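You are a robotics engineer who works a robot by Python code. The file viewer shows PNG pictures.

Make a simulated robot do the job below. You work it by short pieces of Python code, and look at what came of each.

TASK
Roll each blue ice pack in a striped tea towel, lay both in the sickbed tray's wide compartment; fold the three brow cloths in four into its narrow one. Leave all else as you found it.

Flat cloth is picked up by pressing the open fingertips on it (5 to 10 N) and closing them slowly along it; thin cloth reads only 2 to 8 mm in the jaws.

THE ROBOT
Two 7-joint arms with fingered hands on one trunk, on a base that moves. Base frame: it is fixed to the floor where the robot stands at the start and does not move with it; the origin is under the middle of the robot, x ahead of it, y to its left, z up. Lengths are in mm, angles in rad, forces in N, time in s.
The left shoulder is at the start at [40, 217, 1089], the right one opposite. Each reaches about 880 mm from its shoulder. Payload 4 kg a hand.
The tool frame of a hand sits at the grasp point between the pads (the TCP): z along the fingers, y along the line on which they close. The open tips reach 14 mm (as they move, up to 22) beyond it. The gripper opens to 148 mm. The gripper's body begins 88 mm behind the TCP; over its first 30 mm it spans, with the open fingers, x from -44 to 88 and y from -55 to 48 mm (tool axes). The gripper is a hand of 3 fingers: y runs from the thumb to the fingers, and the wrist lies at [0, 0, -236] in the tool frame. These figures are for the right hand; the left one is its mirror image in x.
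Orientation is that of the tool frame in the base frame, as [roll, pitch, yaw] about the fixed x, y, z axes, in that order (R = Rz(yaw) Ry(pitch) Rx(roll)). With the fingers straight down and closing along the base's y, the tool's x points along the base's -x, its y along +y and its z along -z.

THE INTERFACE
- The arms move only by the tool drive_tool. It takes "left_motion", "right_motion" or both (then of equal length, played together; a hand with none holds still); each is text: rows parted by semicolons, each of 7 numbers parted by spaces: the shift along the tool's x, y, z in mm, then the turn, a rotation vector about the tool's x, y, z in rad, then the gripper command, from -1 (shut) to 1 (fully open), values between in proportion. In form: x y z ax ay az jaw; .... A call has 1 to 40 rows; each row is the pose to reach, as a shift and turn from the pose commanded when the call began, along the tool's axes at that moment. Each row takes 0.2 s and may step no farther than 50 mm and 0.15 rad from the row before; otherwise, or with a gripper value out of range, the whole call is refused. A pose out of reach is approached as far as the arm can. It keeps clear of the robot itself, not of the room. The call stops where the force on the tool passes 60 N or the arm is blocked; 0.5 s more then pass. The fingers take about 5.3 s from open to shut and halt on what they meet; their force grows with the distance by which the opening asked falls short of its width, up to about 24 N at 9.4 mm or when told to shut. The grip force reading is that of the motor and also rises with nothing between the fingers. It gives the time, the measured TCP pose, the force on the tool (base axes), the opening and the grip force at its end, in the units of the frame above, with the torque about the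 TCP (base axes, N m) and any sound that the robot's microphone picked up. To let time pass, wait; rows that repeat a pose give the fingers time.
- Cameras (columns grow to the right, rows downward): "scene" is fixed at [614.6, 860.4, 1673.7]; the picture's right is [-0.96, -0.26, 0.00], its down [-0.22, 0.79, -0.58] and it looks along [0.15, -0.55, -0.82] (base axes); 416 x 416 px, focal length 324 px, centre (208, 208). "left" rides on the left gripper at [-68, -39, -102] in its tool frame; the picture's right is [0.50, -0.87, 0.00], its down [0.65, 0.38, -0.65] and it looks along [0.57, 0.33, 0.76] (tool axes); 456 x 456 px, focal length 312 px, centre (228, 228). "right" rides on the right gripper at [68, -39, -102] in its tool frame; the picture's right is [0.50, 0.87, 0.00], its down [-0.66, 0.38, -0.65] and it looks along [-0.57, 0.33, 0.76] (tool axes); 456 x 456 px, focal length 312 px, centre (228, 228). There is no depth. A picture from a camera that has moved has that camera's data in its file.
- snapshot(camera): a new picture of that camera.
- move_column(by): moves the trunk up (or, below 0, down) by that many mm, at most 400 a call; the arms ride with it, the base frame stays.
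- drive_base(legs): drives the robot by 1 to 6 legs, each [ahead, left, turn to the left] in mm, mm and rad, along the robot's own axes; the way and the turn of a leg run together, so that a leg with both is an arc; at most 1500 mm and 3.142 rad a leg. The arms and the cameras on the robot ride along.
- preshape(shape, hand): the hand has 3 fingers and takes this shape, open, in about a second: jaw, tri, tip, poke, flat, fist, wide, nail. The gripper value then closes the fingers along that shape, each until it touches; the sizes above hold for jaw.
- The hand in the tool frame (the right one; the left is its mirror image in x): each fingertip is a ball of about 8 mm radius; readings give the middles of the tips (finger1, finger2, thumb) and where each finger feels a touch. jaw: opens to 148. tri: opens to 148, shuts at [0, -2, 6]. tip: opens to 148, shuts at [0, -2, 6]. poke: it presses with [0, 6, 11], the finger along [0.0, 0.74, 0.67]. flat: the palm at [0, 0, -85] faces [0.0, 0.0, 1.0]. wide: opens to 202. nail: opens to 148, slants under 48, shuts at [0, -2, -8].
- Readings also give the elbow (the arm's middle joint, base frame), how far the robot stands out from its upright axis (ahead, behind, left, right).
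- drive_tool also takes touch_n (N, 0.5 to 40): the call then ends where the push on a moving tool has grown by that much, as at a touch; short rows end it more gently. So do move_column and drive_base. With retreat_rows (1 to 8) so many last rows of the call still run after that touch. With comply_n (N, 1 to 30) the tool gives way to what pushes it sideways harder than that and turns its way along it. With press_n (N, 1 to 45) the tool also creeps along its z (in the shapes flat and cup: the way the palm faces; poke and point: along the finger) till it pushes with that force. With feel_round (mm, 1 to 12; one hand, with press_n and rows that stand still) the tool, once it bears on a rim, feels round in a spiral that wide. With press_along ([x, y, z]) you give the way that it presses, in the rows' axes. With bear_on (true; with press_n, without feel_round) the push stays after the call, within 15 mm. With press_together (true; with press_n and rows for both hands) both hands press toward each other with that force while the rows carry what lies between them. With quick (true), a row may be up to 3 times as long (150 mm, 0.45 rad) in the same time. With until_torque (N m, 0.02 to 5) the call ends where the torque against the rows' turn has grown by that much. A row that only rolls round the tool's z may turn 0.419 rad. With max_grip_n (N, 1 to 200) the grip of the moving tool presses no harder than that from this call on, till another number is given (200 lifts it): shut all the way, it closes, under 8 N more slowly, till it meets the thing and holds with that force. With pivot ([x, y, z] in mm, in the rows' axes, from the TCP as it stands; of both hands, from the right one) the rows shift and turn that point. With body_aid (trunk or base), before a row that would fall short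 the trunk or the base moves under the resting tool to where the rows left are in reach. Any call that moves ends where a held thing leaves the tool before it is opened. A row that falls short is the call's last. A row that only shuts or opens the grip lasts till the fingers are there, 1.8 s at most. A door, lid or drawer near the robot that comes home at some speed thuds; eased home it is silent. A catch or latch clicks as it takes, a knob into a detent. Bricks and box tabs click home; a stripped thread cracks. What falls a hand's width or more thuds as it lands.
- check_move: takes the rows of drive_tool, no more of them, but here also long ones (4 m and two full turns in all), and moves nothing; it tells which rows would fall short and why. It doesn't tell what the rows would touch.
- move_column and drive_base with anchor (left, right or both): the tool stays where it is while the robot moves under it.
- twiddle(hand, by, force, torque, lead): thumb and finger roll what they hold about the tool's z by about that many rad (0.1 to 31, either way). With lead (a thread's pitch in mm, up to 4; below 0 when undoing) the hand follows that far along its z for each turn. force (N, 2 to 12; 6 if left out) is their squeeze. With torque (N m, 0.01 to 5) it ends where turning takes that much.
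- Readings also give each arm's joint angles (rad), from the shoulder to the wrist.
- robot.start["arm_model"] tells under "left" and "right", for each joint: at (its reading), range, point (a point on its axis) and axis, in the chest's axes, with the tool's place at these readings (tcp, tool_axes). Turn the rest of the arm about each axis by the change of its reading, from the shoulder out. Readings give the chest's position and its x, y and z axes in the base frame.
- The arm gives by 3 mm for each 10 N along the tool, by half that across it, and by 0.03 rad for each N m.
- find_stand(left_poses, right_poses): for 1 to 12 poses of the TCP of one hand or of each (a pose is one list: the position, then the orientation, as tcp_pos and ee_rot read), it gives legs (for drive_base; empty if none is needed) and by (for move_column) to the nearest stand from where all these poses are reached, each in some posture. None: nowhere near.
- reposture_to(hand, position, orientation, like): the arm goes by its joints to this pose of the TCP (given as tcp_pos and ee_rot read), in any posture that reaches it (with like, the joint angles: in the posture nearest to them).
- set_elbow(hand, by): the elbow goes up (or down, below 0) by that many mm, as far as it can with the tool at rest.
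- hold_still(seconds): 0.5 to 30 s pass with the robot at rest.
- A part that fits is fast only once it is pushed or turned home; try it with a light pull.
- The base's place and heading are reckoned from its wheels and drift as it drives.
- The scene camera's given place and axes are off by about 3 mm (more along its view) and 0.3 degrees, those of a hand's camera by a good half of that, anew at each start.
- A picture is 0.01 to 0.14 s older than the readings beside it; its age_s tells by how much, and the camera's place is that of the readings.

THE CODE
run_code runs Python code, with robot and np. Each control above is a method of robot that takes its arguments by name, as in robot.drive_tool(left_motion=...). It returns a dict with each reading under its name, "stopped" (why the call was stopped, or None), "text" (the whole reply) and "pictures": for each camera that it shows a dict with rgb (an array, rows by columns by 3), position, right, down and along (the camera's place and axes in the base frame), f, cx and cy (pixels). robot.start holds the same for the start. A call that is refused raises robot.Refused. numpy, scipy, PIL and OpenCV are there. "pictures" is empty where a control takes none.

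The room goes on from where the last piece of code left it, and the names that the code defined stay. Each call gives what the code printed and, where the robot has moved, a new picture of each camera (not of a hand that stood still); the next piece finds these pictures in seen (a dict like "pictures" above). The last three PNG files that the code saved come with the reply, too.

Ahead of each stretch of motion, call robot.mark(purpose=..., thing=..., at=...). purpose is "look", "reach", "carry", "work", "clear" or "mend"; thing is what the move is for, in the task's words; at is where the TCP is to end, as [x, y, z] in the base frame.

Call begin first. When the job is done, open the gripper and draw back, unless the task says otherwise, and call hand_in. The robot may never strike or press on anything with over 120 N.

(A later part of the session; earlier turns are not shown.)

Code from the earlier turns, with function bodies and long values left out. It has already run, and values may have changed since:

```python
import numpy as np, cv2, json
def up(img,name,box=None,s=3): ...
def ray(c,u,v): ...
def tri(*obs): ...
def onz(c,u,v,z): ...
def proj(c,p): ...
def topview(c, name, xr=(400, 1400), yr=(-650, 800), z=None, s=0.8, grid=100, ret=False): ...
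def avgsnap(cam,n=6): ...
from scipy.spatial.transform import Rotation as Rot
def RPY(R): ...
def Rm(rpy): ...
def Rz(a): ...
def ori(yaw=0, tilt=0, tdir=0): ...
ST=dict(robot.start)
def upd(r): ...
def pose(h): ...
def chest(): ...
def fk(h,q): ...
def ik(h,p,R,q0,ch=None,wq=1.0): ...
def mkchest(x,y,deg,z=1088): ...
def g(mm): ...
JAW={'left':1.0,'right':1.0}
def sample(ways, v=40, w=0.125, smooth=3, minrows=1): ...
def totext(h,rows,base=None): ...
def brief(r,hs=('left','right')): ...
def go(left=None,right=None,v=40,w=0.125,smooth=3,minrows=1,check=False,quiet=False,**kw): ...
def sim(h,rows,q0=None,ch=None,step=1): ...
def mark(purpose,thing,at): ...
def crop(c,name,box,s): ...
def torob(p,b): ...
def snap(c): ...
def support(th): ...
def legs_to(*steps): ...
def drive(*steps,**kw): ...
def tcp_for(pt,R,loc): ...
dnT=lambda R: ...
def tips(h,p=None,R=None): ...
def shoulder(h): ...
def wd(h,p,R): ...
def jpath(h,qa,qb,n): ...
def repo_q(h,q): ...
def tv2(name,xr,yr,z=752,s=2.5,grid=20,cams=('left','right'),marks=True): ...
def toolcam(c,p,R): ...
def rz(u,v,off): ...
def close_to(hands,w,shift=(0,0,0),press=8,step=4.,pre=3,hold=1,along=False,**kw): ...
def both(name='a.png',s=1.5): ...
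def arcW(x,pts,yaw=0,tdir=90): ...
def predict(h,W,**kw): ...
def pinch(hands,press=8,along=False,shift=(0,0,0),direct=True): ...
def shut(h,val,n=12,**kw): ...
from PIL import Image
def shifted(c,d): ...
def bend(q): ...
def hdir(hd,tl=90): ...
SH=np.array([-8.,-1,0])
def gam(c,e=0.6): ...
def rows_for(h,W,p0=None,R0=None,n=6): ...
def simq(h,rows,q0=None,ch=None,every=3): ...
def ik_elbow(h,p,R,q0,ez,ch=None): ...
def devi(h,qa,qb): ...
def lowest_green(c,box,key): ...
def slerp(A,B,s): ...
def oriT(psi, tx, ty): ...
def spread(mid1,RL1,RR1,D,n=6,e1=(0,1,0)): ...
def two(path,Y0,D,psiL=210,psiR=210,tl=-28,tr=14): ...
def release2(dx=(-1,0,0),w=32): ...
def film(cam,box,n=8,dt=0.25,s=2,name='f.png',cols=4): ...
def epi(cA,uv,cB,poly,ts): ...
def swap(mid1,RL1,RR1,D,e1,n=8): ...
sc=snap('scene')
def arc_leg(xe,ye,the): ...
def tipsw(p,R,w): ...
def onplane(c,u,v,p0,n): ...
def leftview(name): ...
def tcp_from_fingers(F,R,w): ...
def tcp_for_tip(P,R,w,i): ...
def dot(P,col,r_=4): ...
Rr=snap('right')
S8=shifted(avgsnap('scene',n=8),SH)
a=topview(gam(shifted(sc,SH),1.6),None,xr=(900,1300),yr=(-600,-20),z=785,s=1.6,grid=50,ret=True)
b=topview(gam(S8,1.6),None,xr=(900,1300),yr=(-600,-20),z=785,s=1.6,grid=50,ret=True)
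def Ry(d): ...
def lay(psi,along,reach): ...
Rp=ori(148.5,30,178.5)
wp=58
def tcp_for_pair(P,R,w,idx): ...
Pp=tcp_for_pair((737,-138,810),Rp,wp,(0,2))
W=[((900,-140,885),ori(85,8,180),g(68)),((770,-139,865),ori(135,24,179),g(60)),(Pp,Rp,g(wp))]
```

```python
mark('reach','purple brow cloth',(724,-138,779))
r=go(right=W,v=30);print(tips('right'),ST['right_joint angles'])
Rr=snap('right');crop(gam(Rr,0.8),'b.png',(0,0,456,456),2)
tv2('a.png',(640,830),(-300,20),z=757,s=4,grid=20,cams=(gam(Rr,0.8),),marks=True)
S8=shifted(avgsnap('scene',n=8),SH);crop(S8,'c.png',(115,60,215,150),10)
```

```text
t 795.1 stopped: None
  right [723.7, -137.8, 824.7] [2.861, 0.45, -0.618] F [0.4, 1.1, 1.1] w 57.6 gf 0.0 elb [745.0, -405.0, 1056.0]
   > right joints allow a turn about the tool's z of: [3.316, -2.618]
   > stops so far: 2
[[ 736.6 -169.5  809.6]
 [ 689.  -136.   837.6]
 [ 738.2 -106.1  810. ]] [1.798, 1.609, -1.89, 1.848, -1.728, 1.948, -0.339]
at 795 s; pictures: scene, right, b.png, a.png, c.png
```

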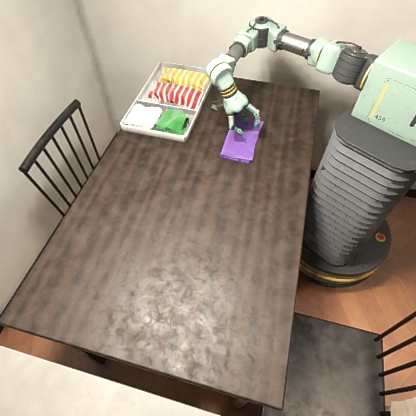

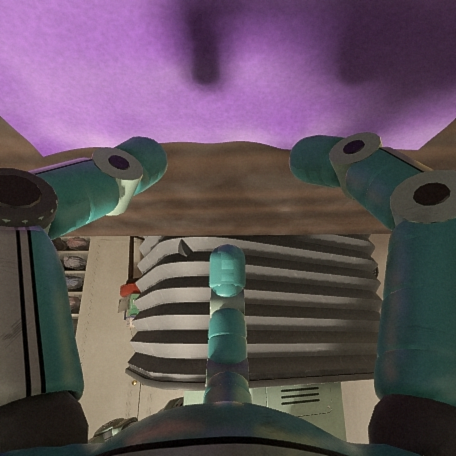

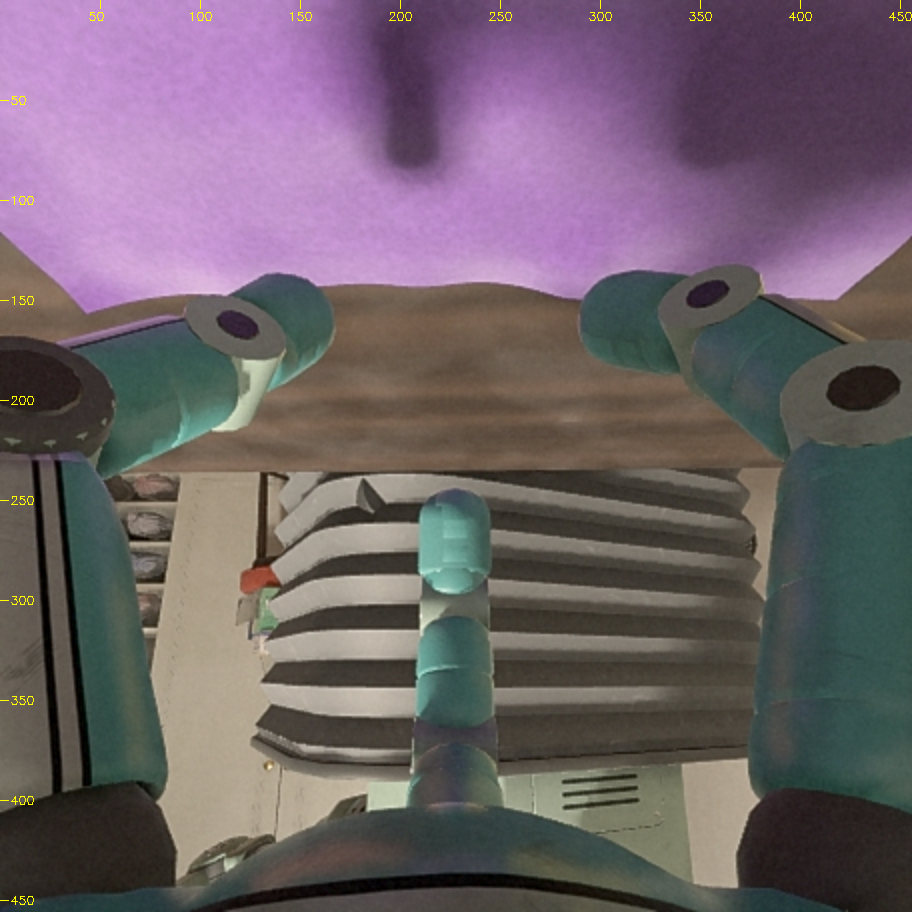

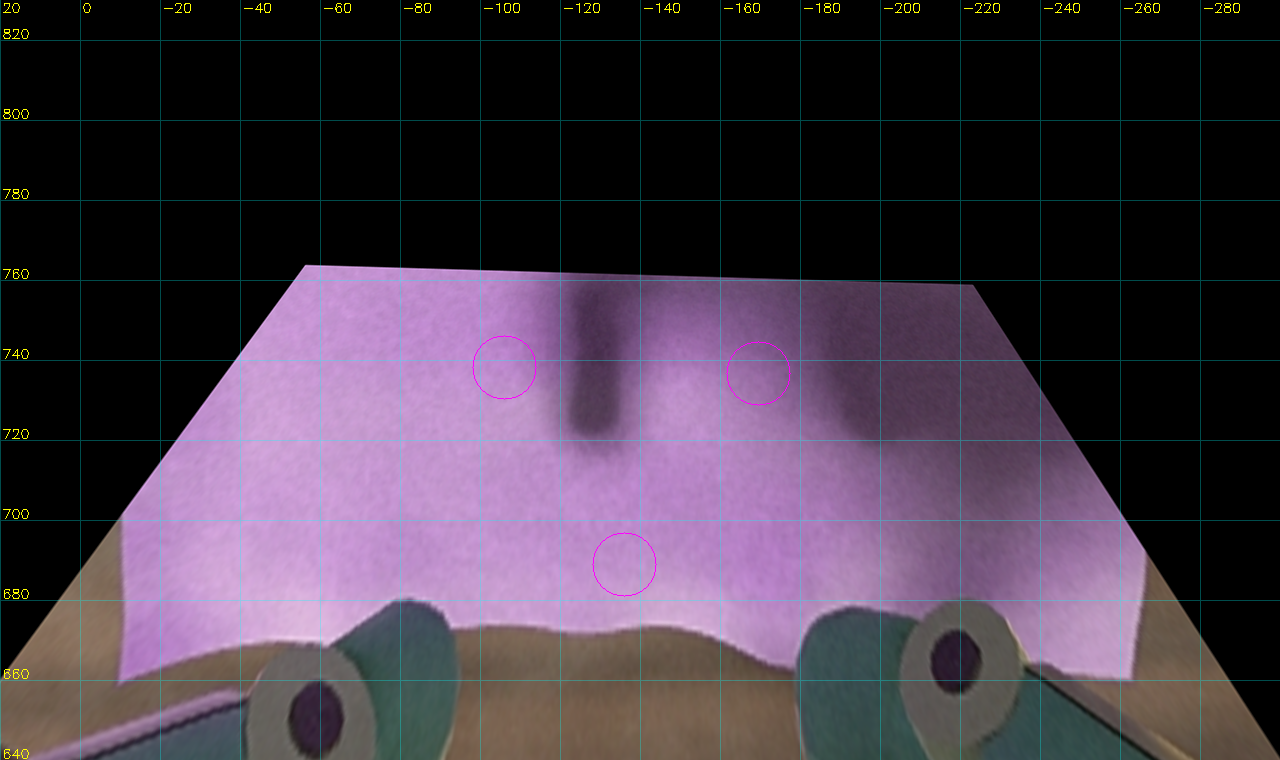

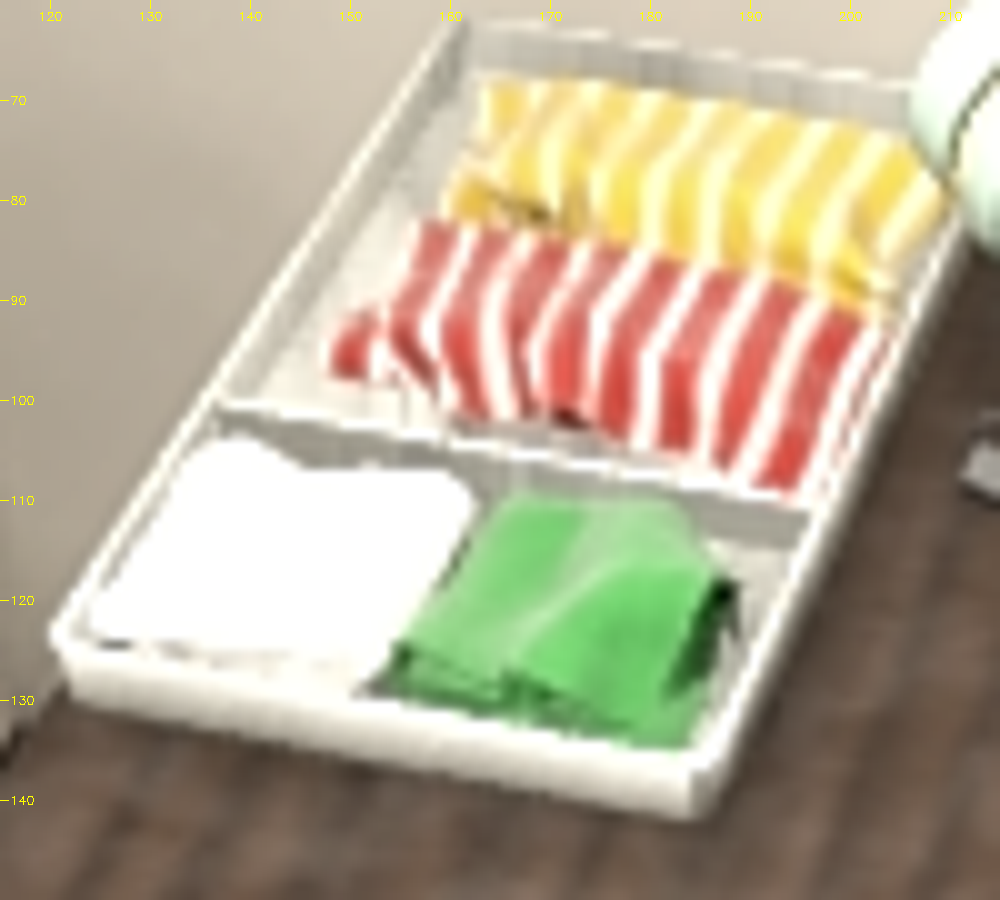

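```python
Pp=tcp_for_pair((740,-138,768),Rp,wp,(0,2))
r=go(right=[(Pp,Rp,g(wp))],v=14,smooth=2)
p,R_=pose('right')
d14=tipsw(np.zeros(3),R_,wp)[[0,2]].mean(0)-tipsw(np.zeros(3),R_,14)[[0,2]].mean(0);print(d14)
rows=[(p,R_,g(wp))]*5+[(p+d14*k/11,R_,g(wp-(wp-14)*k/11)) for k in range(1,12)]+[(p+d14,R_,g(w_)) for w_ in (9,4,0,0,0)]
r=upd(robot.drive_tool(right_motion=totext('right',rows),press_n=6,press_along=dnT(R_),max_grip_n=12));JAW['right']=-1;brief(r,['right']);print(tips('right'),ST['right_fingertips'])
Rr=snap('right');crop(gam(Rr,0.8),'b.png',(0,0,456,456),2)
S8=shifted(avgsnap('scene',n=8),SH);crop(S8,'c.png',(200,90,290,180),10)
```

```text
t 796.6 stopped: None
  right [727.9, -137.7, 781.4] [2.862, 0.447, -0.607] F [0.2, 0.1, 2.2] w 57.6 gf 0.1 elb [749.0, -397.0, 1054.0]
   > right joints allow a turn about the tool's z of: [3.316, -2.618]
   > stops so far: 2
[ 9.5  -0.15 -5.5 ]
t 798.9 stopped: stopped in row 7 (right hand): the held thing left the tool; the commanded pose is now the measured one
  right [729.2, -137.9, 777.5] [2.862, 0.447, -0.609] F [0.1, 0.4, 2.7] w 48.8 gf 0.0 elb [749.0, -396.0, 1054.0]
   > right joints allow a turn about the tool's z of: [3.316, -2.618]
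   > stops so far: 2
   > stopped in row 7 (right hand): the held thing left the tool; the commanded pose is now the measured one
[[ 739.8 -165.1  765.2]
 [ 698.3 -136.9  789. ]
 [ 740.4 -111.3  765.6]] [[27.2, 15.4, 5.1], [-28.3, 16.0, 5.4], [-0.3, -30.8, 5.0]]
at 799 s; pictures: scene, right, b.png, c.png
```

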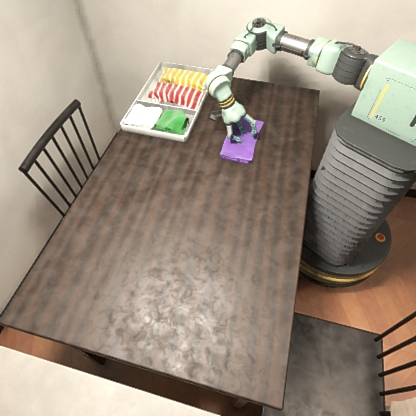

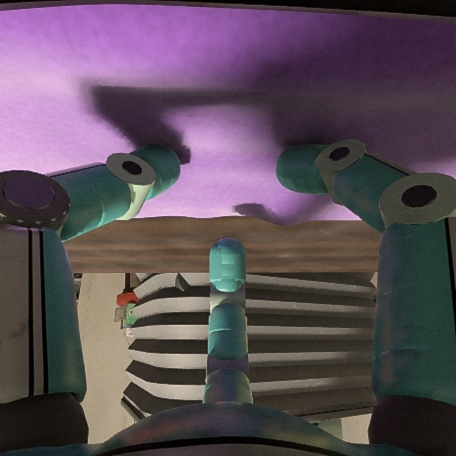

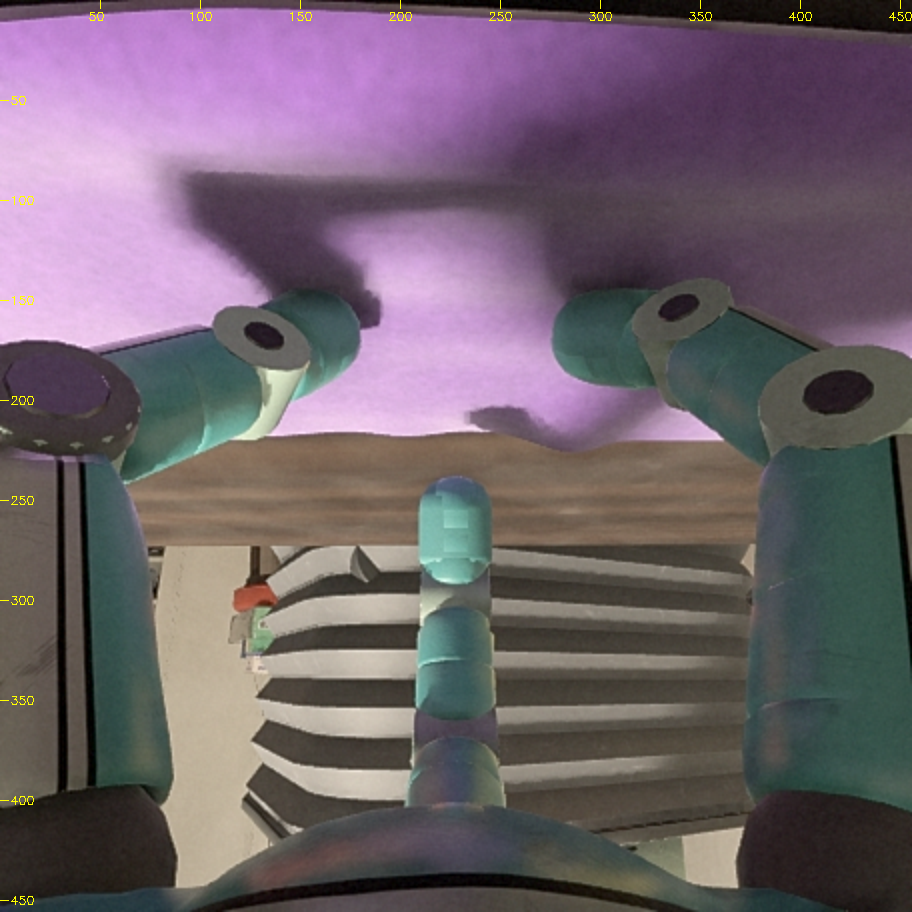

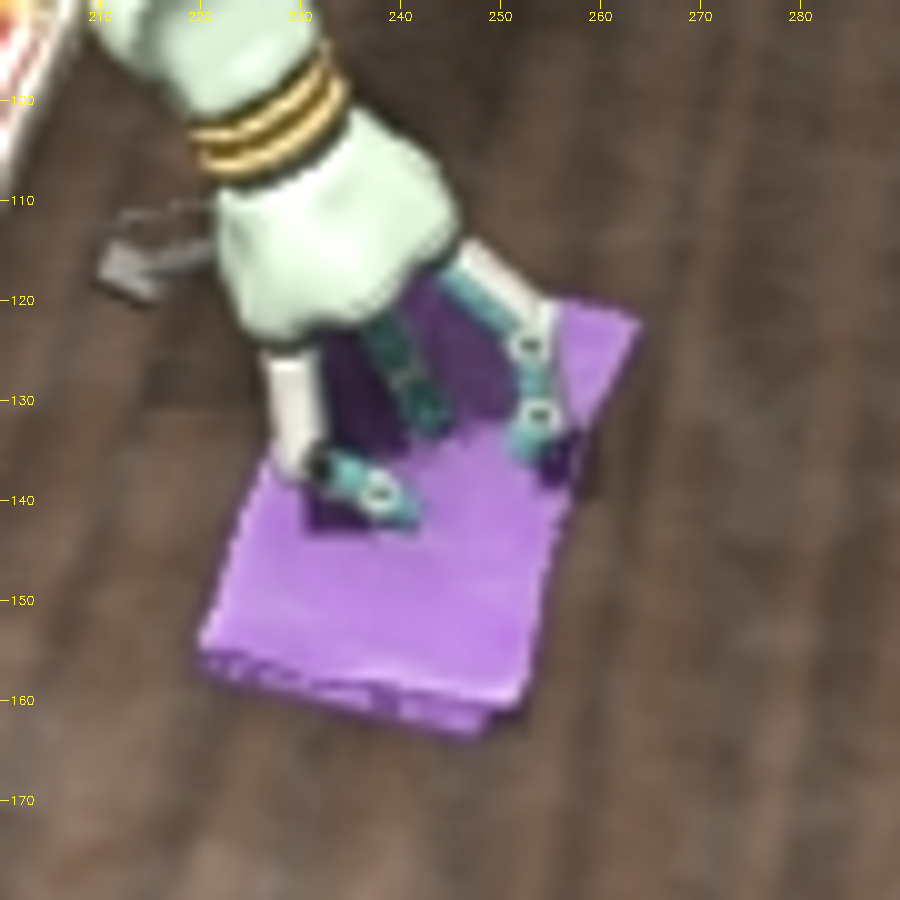

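```python
JAW['right']=g(48)
mark('mend','purple brow cloth',(737,-138,772))
wp=62
P1=tcp_for_pair((740,-138,769),Rp,54,(0,2));P2=tcp_for_pair((740,-138,769),Rp,wp,(0,2));P3=tcp_for_pair((740,-138,764.5),Rp,wp,(0,2))
r=upd(robot.drive_tool(right_motion=totext('right',[(P1,Rp,g(50)),(P1,Rp,g(55)),(P2,Rp,g(wp)),(P2,Rp,g(wp)),(P3,Rp,g(wp))])));JAW['right']=g(wp);brief(r,['right'])
p,R_=pose('right')
r=upd(robot.drive_tool(right_motion=totext('right',[(p,R_,g(wp))]*5),press_n=8,press_along=dnT(R_)));brief(r,['right']);print(tips('right'),ST['right_fingertips'])
```

```text
t 800.8 stopped: None
  right [725.7, -137.6, 779.2] [2.862, 0.447, -0.609] F [0.0, 0.1, 2.9] w 55.2 gf 0.0 elb [749.0, -397.0, 1054.0]
   > right joints allow a turn about the tool's z of: [3.316, -2.618]
   > stops so far: 2
t 801.9 stopped: None
  right [726.0, -137.5, 778.3] [2.868, 0.445, -0.606] F [-0.2, 0.9, 7.0] w 61.2 gf 0.0 elb [749.0, -397.0, 1054.0]
   > right joints allow a turn about the tool's z of: [3.316, -2.618]
   > stops so far: 2
[[ 739.4 -170.5  763.9]
 [ 689.2 -137.4  791.9]
 [ 741.6 -104.3  763.5]] [[33.1, 18.7, 5.4], [-33.2, 19.9, 6.4], [0.9, -39.2, 5.6]]
at 802 s; pictures: scene, right
```

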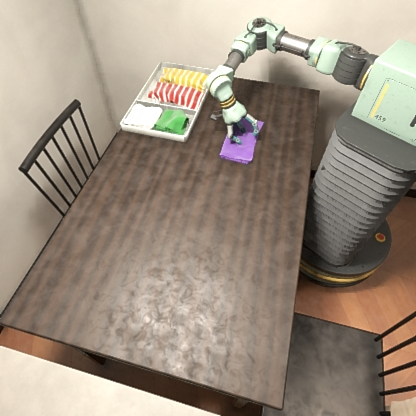

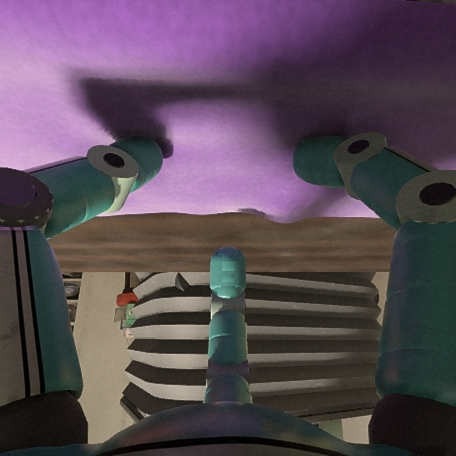

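```python
p,R_=pose('right')
def dpair(w0,w1): return tipsw(np.zeros(3),R_,w0)[[0,2]].mean(0)-tipsw(np.zeros(3),R_,w1)[[0,2]].mean(0)
mark('reach','purple brow cloth',p+dpair(62,14))
rows=[(p+dpair(62,w_)+np.array([0,0,-0.4]),R_,g(w_)) for w_ in (58,54,50,46,42,38,34)]
r=upd(robot.drive_tool(right_motion=totext('right',rows),max_grip_n=14));JAW['right']=g(34);brief(r,['right']);print(tips('right'),ST['right_fingertips'])
Rr=snap('right');crop(gam(Rr,0.8),'b.png',(0,0,456,456),2)
```

```text
t 804.4 stopped: None
  right [731.9, -138.2, 771.9] [2.862, 0.447, -0.607] F [0.2, 0.4, 3.0] w 26.2 gf 3.1 elb [750.0, -394.0, 1053.0]
   > right joints allow a turn about the tool's z of: [3.316, -2.618]
   > stops so far: 2
[[ 734.4 -149.3  768.1]
 [ 721.7 -138.8  775.6]
 [ 737.4 -124.5  765. ]] [[9.2, 7.5, 1.9], [-8.8, 6.0, 1.9], [0.0, -15.9, 3.4]]
at 804 s; pictures: scene, right, b.png
```

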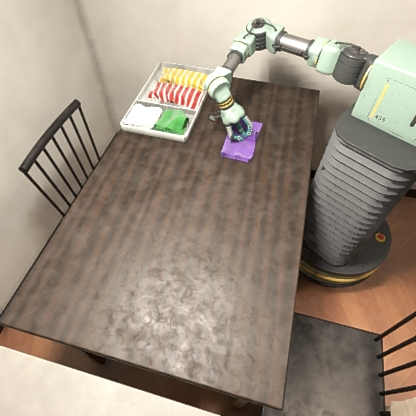

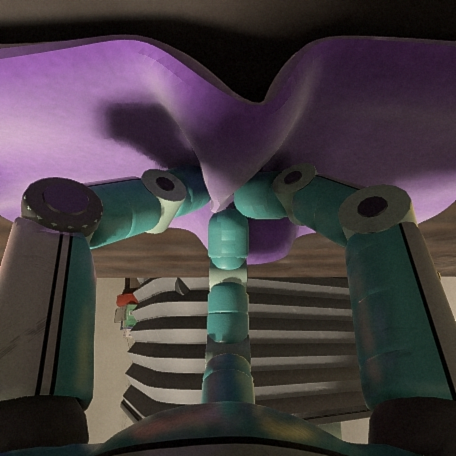

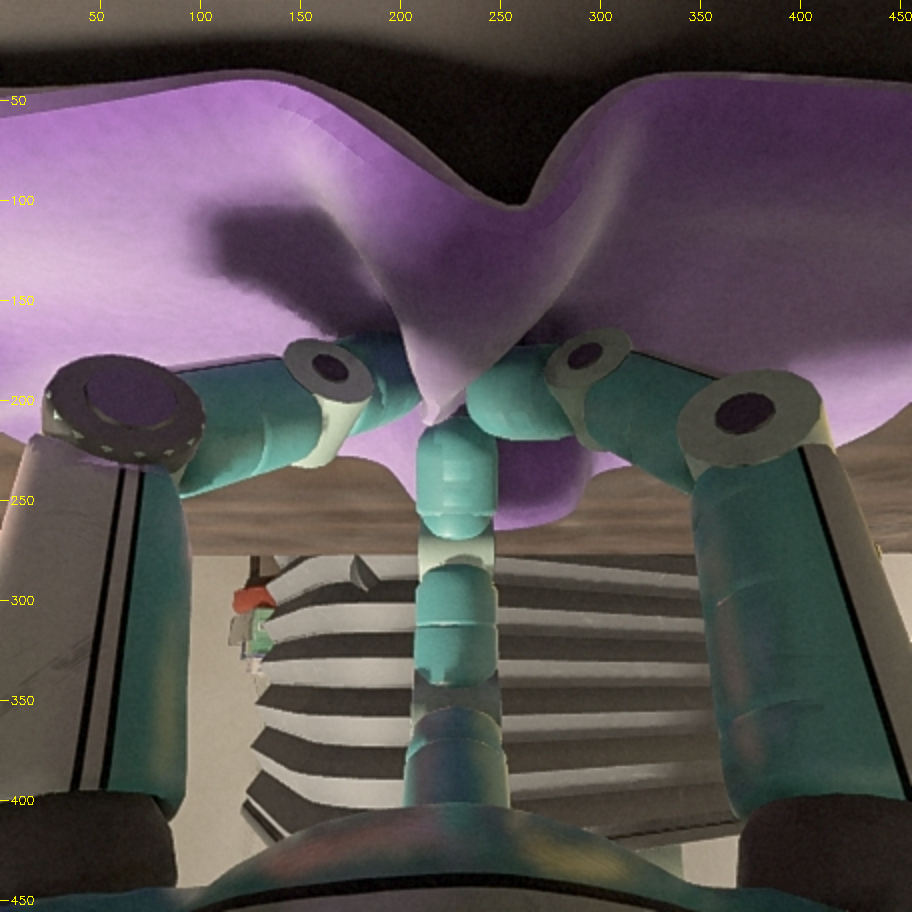

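```python
p,R_=pose('right')
rows=[(p+np.array([0.5*k,0,-0.5*k]),R_,g(w_)) for k,w_ in zip((1,2,3,3,3,3),(24,16,8,0,0,0))]
r=upd(robot.drive_tool(right_motion=totext('right',rows),max_grip_n=12));JAW['right']=-1;brief(r,['right']);print(tips('right'),ST['right_fingertips'])
Rr=snap('right');crop(gam(Rr,0.8),'c.png',(0,0,456,456),2)
p,R_=pose('right')
mark('carry','purple brow cloth',p+np.array([0,0,45]))
r=go(right=[(p+np.array([0,0,45]),R_,-1)],v=9,smooth=2);print(ST['right_fingertips'])
Rr=snap('right');crop(gam(Rr,0.8),'b.png',(0,0,456,456),2)
L=avgsnap('left',n=4);crop(L,'a.png',(80,200,230,320),6)
```

```text
t 806.7 stopped: None
  right [733.7, -137.6, 771.5] [2.864, 0.447, -0.607] F [0.8, 1.6, 5.0] w 15.4 gf 12.7 elb [751.0, -393.0, 1053.0]
   > right joints allow a turn about the tool's z of: [3.316, -2.618]
   > stops so far: 2
[[ 732.2 -147.3  768.4]
 [ 726.7 -139.1  773.1]
 [ 737.  -126.6  765.2]] [[5.2, 8.2, 3.3], [-5.1, 4.8, 2.1], [-0.5, -12.5, 3.9]]
t 808.3 stopped: None
  right [733.2, -137.9, 815.3] [2.864, 0.445, -0.609] F [0.6, 1.1, -0.2] w 13.9 gf 11.9 elb [747.0, -401.0, 1056.0]
   > right joints allow a turn about the tool's z of: [3.316, -2.618]
   > stops so far: 2
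[[5.2, 8.2, 3.3], [-4.1, 5.4, 3.2], [-0.3, -11.8, 4.5]]
at 808 s; pictures: scene, right, c.png, b.png, a.png
```

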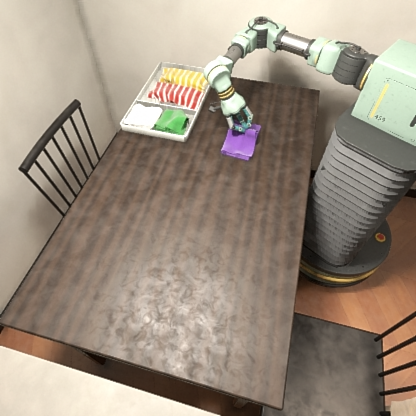

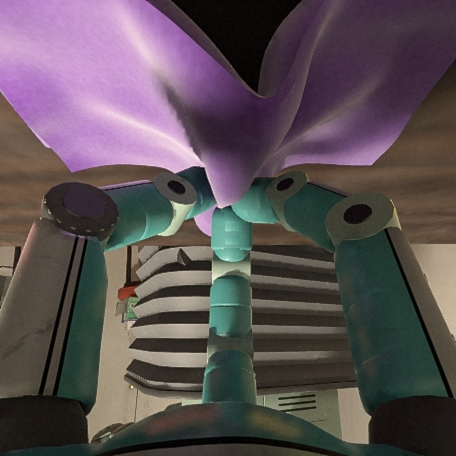

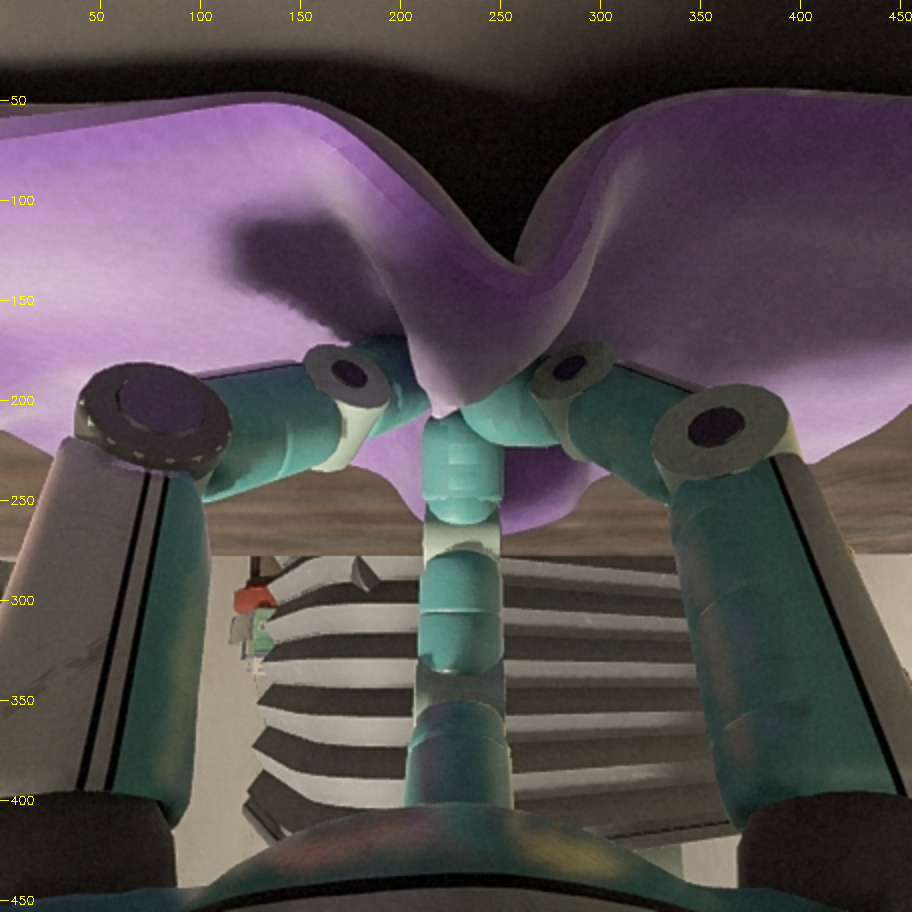

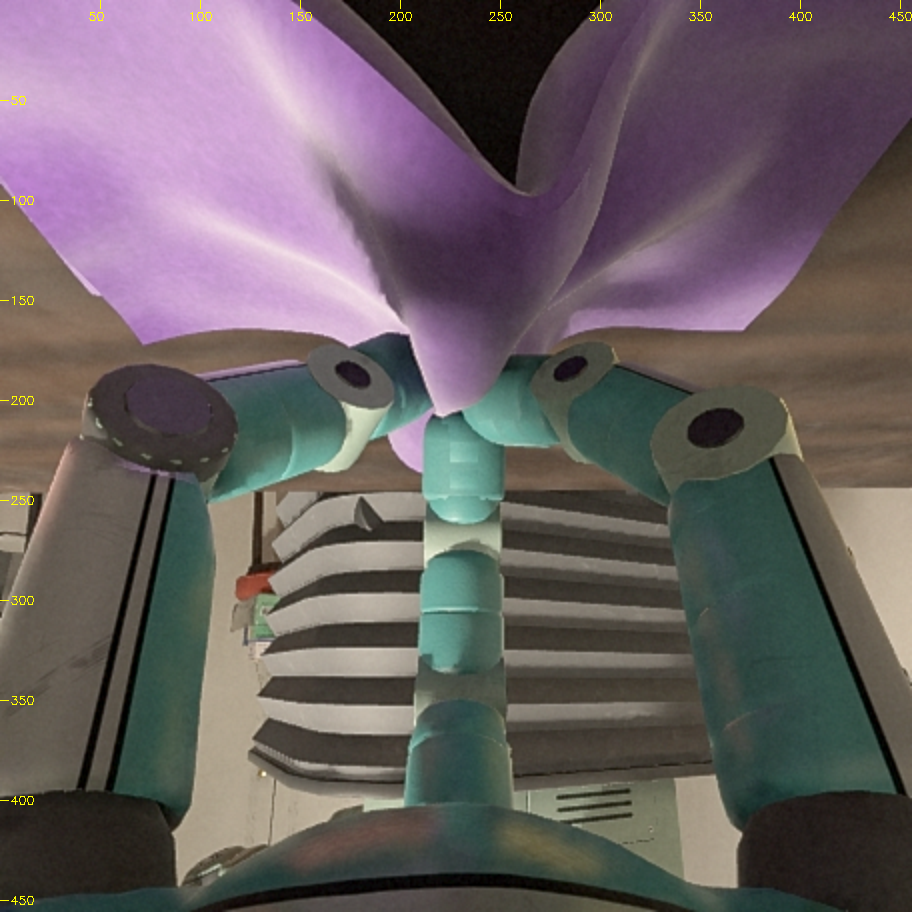

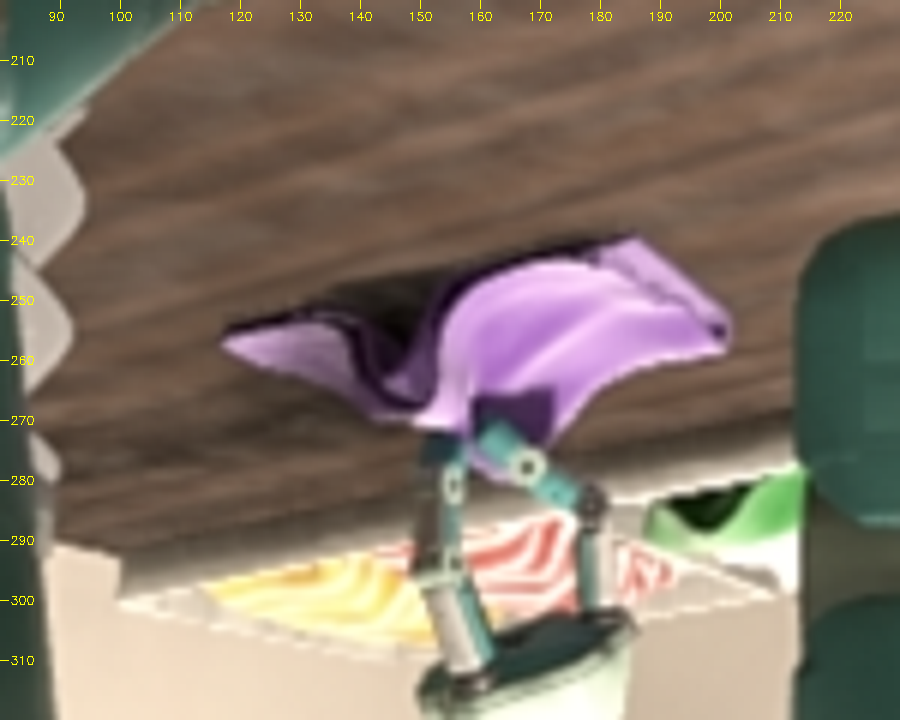

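```python
p,R_=pose('right')
mark('carry','purple brow cloth',(745,-138,920))
r=go(right=[((738,-138,880),R_,-1),((750,-138,920),R_,-1)],v=14,smooth=2);print(ST['right_fingertips'],ST['right_joint angles'])
Rr=snap('right');crop(gam(Rr,0.8),'b.png',(0,0,456,456),2)
L=avgsnap('left',n=4);crop(L,'a.png',(90,220,220,340),7)
S8=shifted(avgsnap('scene',n=8),SH);crop(S8,'c.png',(195,70,285,160),10)
```

```text
t 810.5 stopped: None
  right [750.6, -137.6, 919.6] [2.862, 0.447, -0.607] F [0.5, 0.6, 0.8] w 13.9 gf 12.4 elb [751.0, -391.0, 1068.0]
   > right joints allow a turn about the tool's z of: [3.491, -2.443]
   > stops so far: 2
[[5.2, 8.2, 3.3], [-4.1, 5.4, 3.2], [-0.3, -11.8, 4.5]] [1.841, 1.564, -1.634, 1.721, -1.946, 2.431, -0.571]
at 811 s; pictures: scene, right, b.png, a.png, c.png
```

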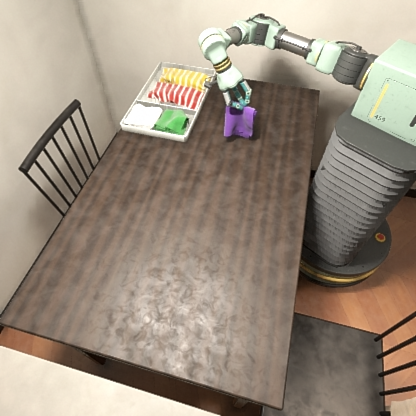

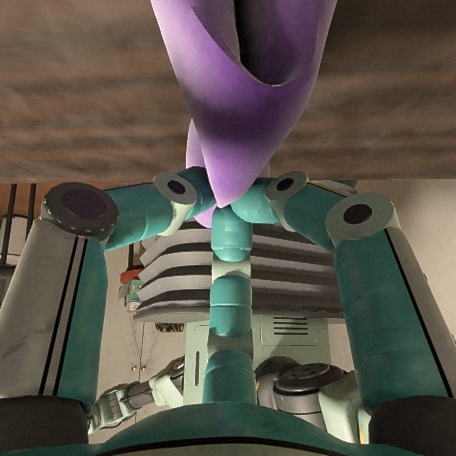

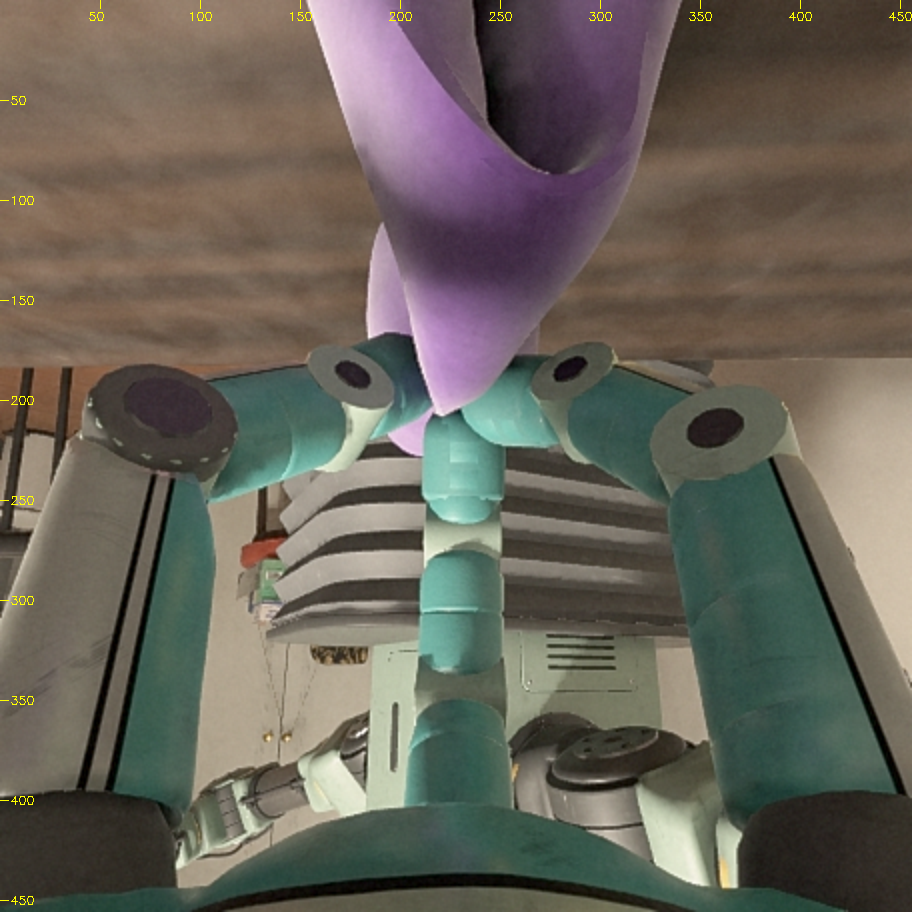

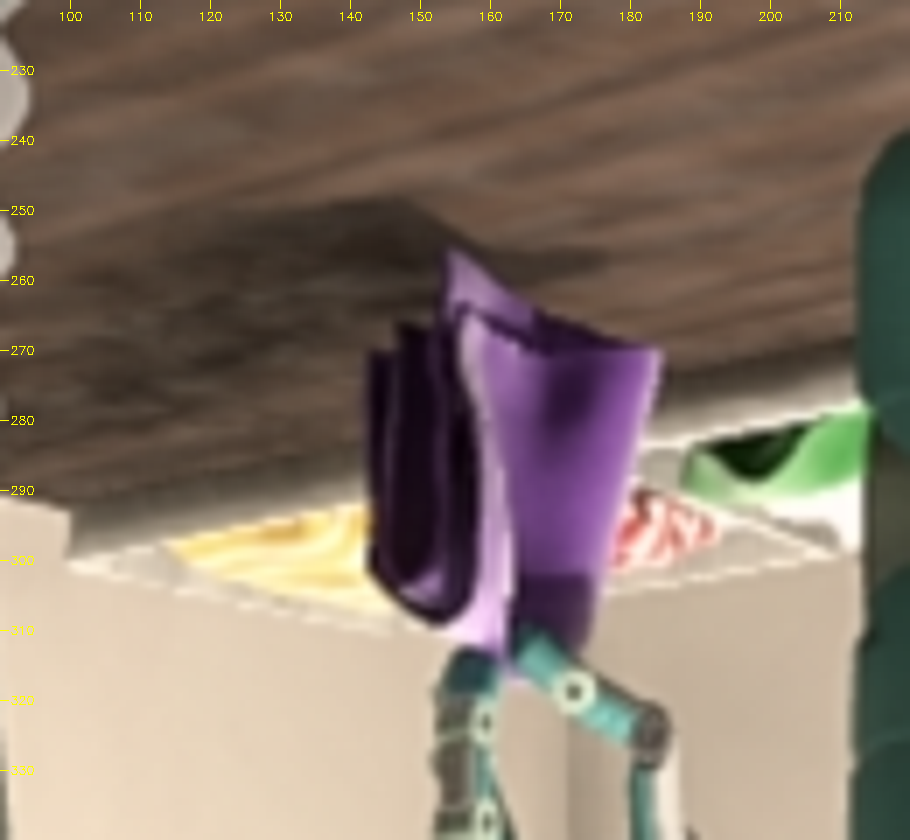

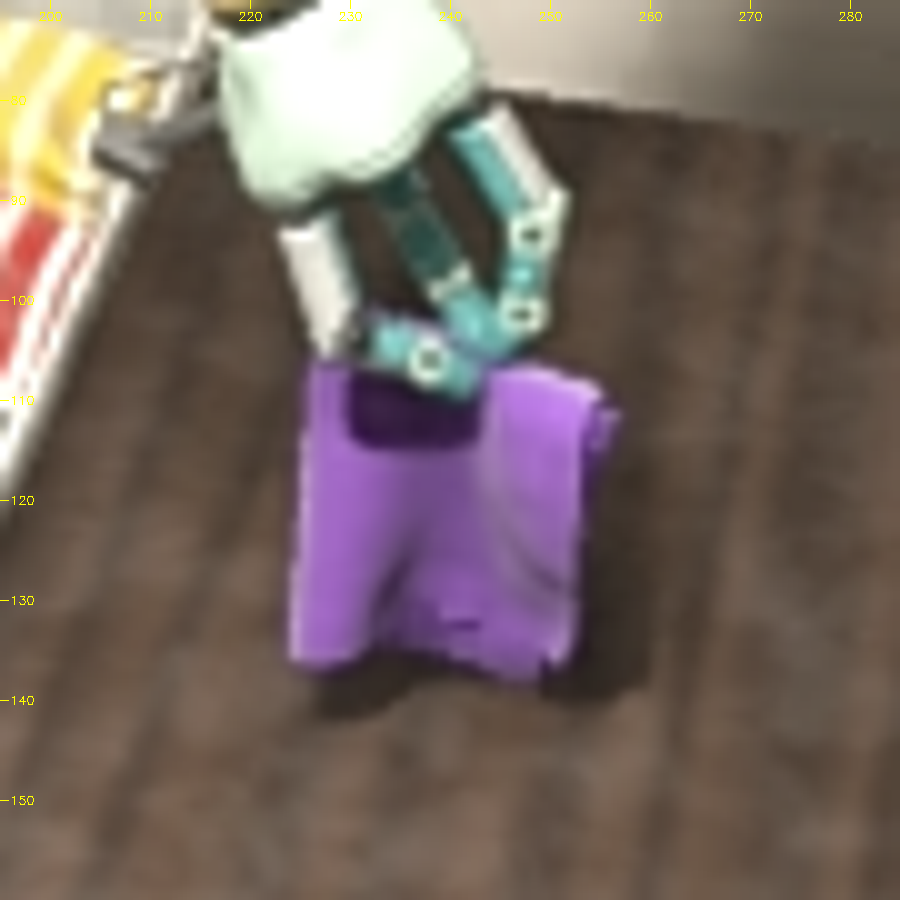

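```python
W=[((800,-140,950),ori(130,30,160),-1),((920,-144,958),ori(85,30,115),-1),((1050,-146,955),lay(60,30,20),-1),((1172,-146,928),lay(60,30,42),-1)]
q=simq('right',rows_for('right',W),every=4)
r=go(right=W,v=25,w=0.1,check=True)
if 'every row is in reach' in r['text']:
    mark('carry','purple brow cloth',W[-1][0])
    r=go(right=W,v=25,w=0.1);print(ST['right_fingertips'],ST['right_joint angles'])
    Rr=snap('right');crop(gam(Rr,0.8),'b.png',(0,0,456,456),2)
    S8=shifted(avgsnap('scene',n=8),SH);crop(S8,'c.png',(105,55,205,150),10)
```

```text
[775.0, -139.0, 935.0] err 0.0 [1.87, 1.56, -1.61, 1.62, -1.97, 2.46, -0.51] elbow [753.0, -393.0, 1069.0]
[860.0, -142.0, 954.0] err 0.0 [1.91, 1.58, -1.57, 1.36, -1.98, 2.35, -0.16] elbow [750.0, -399.0, 1069.0]
[952.0, -144.0, 957.0] err 0.0 [1.94, 1.58, -1.55, 1.2, -1.95, 2.03, 0.27] elbow [750.0, -400.0, 1070.0]
[1080.0, -146.0, 948.0] err 0.0 [1.89, 1.56, -1.61, 1.1, -1.88, 1.39, 0.6] elbow [753.0, -393.0, 1069.0]
[1172.0, -146.0, 928.0] err 0.0 [1.69, 1.43, -1.64, 0.76, -1.52, 0.93, 0.36] elbow [769.0, -347.0, 1068.0]
24 rows: every row is in reach
right fingertips at the last pose, as now bent (base frame): [[1167.0, -149.0, 920.0], [1170.0, -141.0, 928.0], [1184.0, -152.0, 931.0]]
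t 817.2 stopped: None
  right [1171.6, -148.3, 928.6] [-2.59, 0.714, -1.686] F [-0.3, -2.3, -0.5] w 13.2 gf 12.1 elb [765.0, -351.0, 1072.0]
   > right joints allow a turn about the tool's z of: [2.618, -3.316]
   > stops so far: 2
[[5.6, 4.9, 3.4], [-4.0, 4.2, 1.8], [0.6, -12.9, 5.0]] [1.799, 1.447, -1.77, 0.778, -1.499, 0.911, 0.375]
at 817 s; pictures: scene, right, b.png, c.png
```

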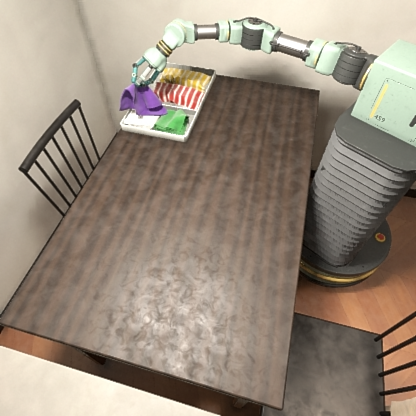

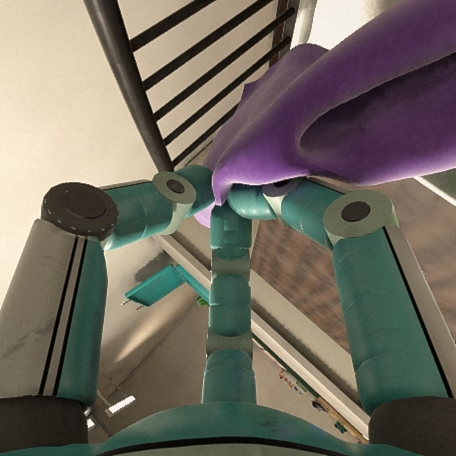

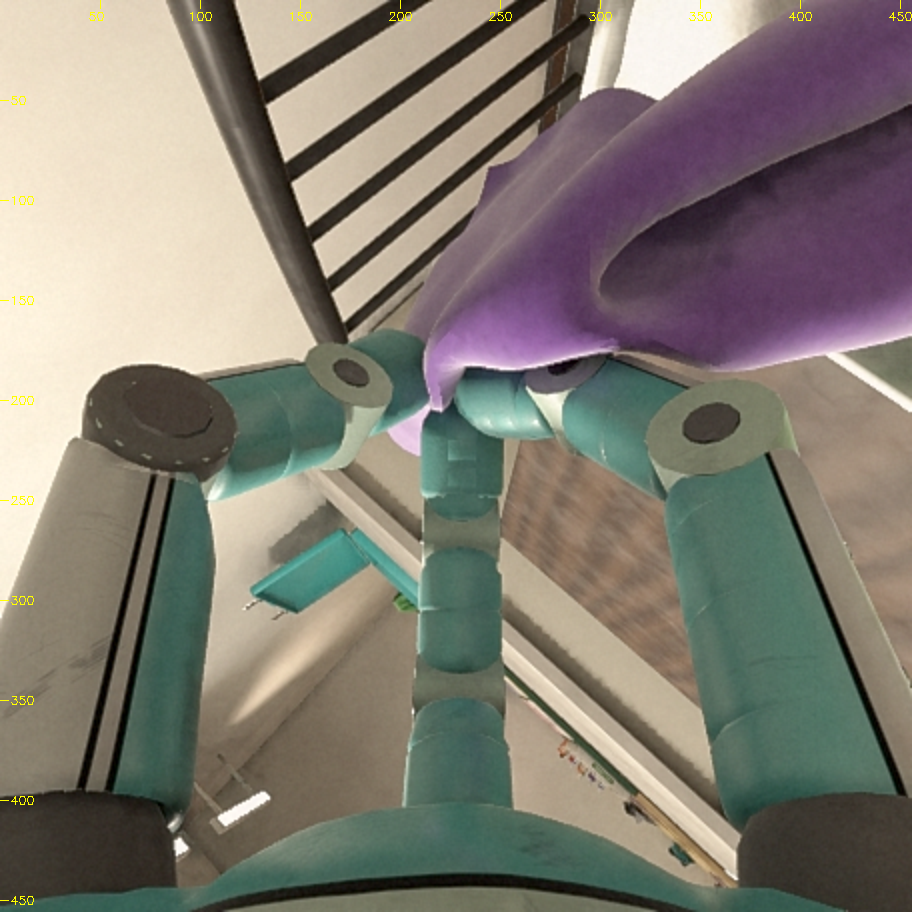

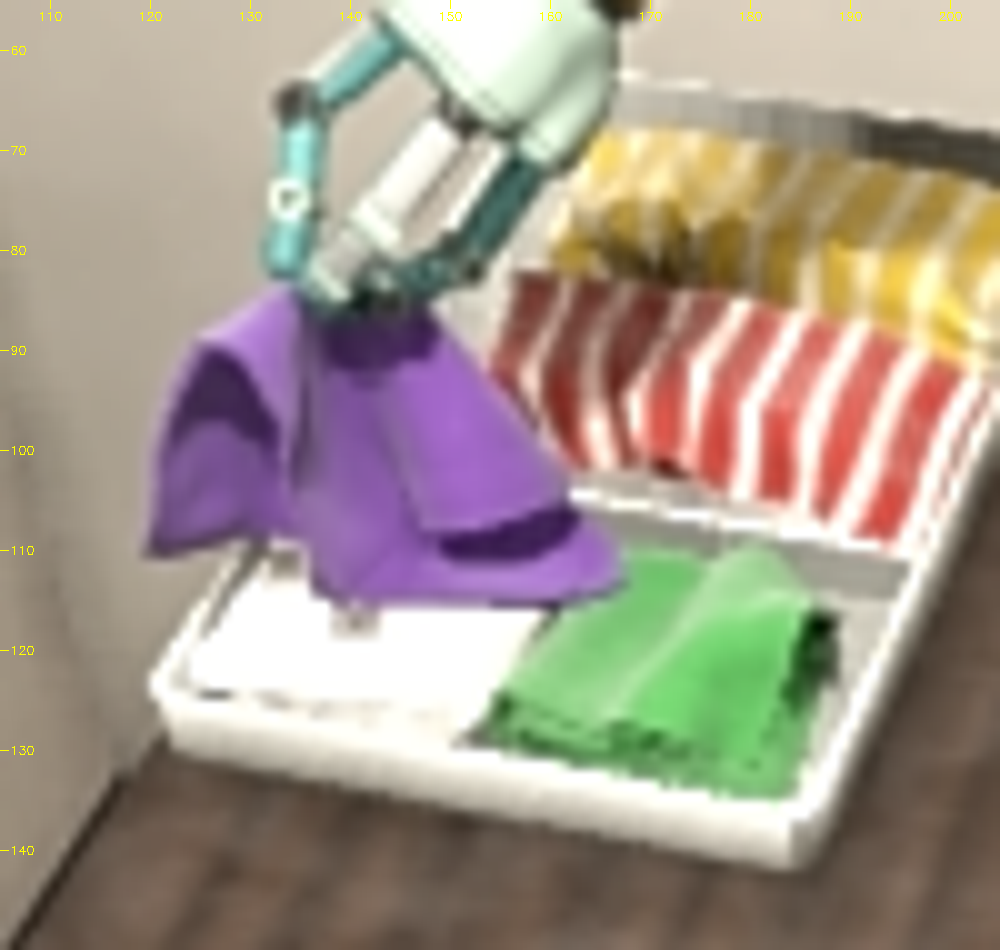

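```python
S12=shifted(avgsnap('scene',n=16),SH)
box=(112,72,176,126);sc_=16
im=np.array(Image.fromarray(np.asarray(gam(S12,0.8)['rgb']).astype(np.uint8)).crop(box).resize(((box[2]-box[0])*sc_,(box[3]-box[1])*sc_),Image.LANCZOS))
Image.fromarray(im).save('a.png')
L8=avgsnap('left',n=10);box=(185,280,260,340);s_=14
im=np.array(Image.fromarray(np.asarray(gam(L8,0.7)['rgb']).astype(np.uint8)).crop(box).resize(((box[2]-box[0])*s_,(box[3]-box[1])*s_),Image.LANCZOS))
Image.fromarray(im[::-1,::-1]).save('b.png')
crop(gam(Rr,0.55),'c.png',(180,0,456,240),3.6)
for uv in [(119.5,110.5),(125,90),(133,108),(137,114.5),(167,113),(162,105),(148,108),(149,87)]:
    print(uv,[onz(S12,*uv,z).round().tolist() for z in (790,810,830,860,900)])
```

```text
(119.5, 110.5) [[1266.0, -127.0, 790.0], [1251.0, -105.0, 810.0], [1236.0, -83.0, 830.0], [1214.0, -49.0, 860.0], [1184.0, -5.0, 900.0]]
(125, 90) [[1301.0, -266.0, 790.0], [1286.0, -240.0, 810.0], [1270.0, -215.0, 830.0], [1246.0, -176.0, 860.0], [1215.0, -126.0, 900.0]]
(133, 108) [[1217.0, -158.0, 790.0], [1203.0, -135.0, 810.0], [1190.0, -112.0, 830.0], [1169.0, -77.0, 860.0], [1141.0, -31.0, 900.0]]
(137, 114.5) [[1184.0, -123.0, 790.0], [1171.0, -101.0, 810.0], [1158.0, -78.0, 830.0], [1139.0, -45.0, 860.0], [1112.0, -1.0, 900.0]]
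(167, 113) [[1066.0, -165.0, 790.0], [1056.0, -142.0, 810.0], [1046.0, -119.0, 830.0], [1030.0, -84.0, 860.0], [1009.0, -38.0, 900.0]]
(162, 105) [[1105.0, -210.0, 790.0], [1094.0, -185.0, 810.0], [1082.0, -161.0, 830.0], [1065.0, -125.0, 860.0], [1043.0, -77.0, 900.0]]
(148, 108) [[1156.0, -175.0, 790.0], [1143.0, -151.0, 810.0], [1131.0, -128.0, 830.0], [1112.0, -93.0, 860.0], [1087.0, -46.0, 900.0]]
(149, 87) [[1206.0, -315.0, 790.0], [1192.0, -288.0, 810.0], [1179.0, -262.0, 830.0], [1158.0, -222.0, 860.0], [1131.0, -169.0, 900.0]]
at 817 s; pictures: a.png, b.png, c.png
```

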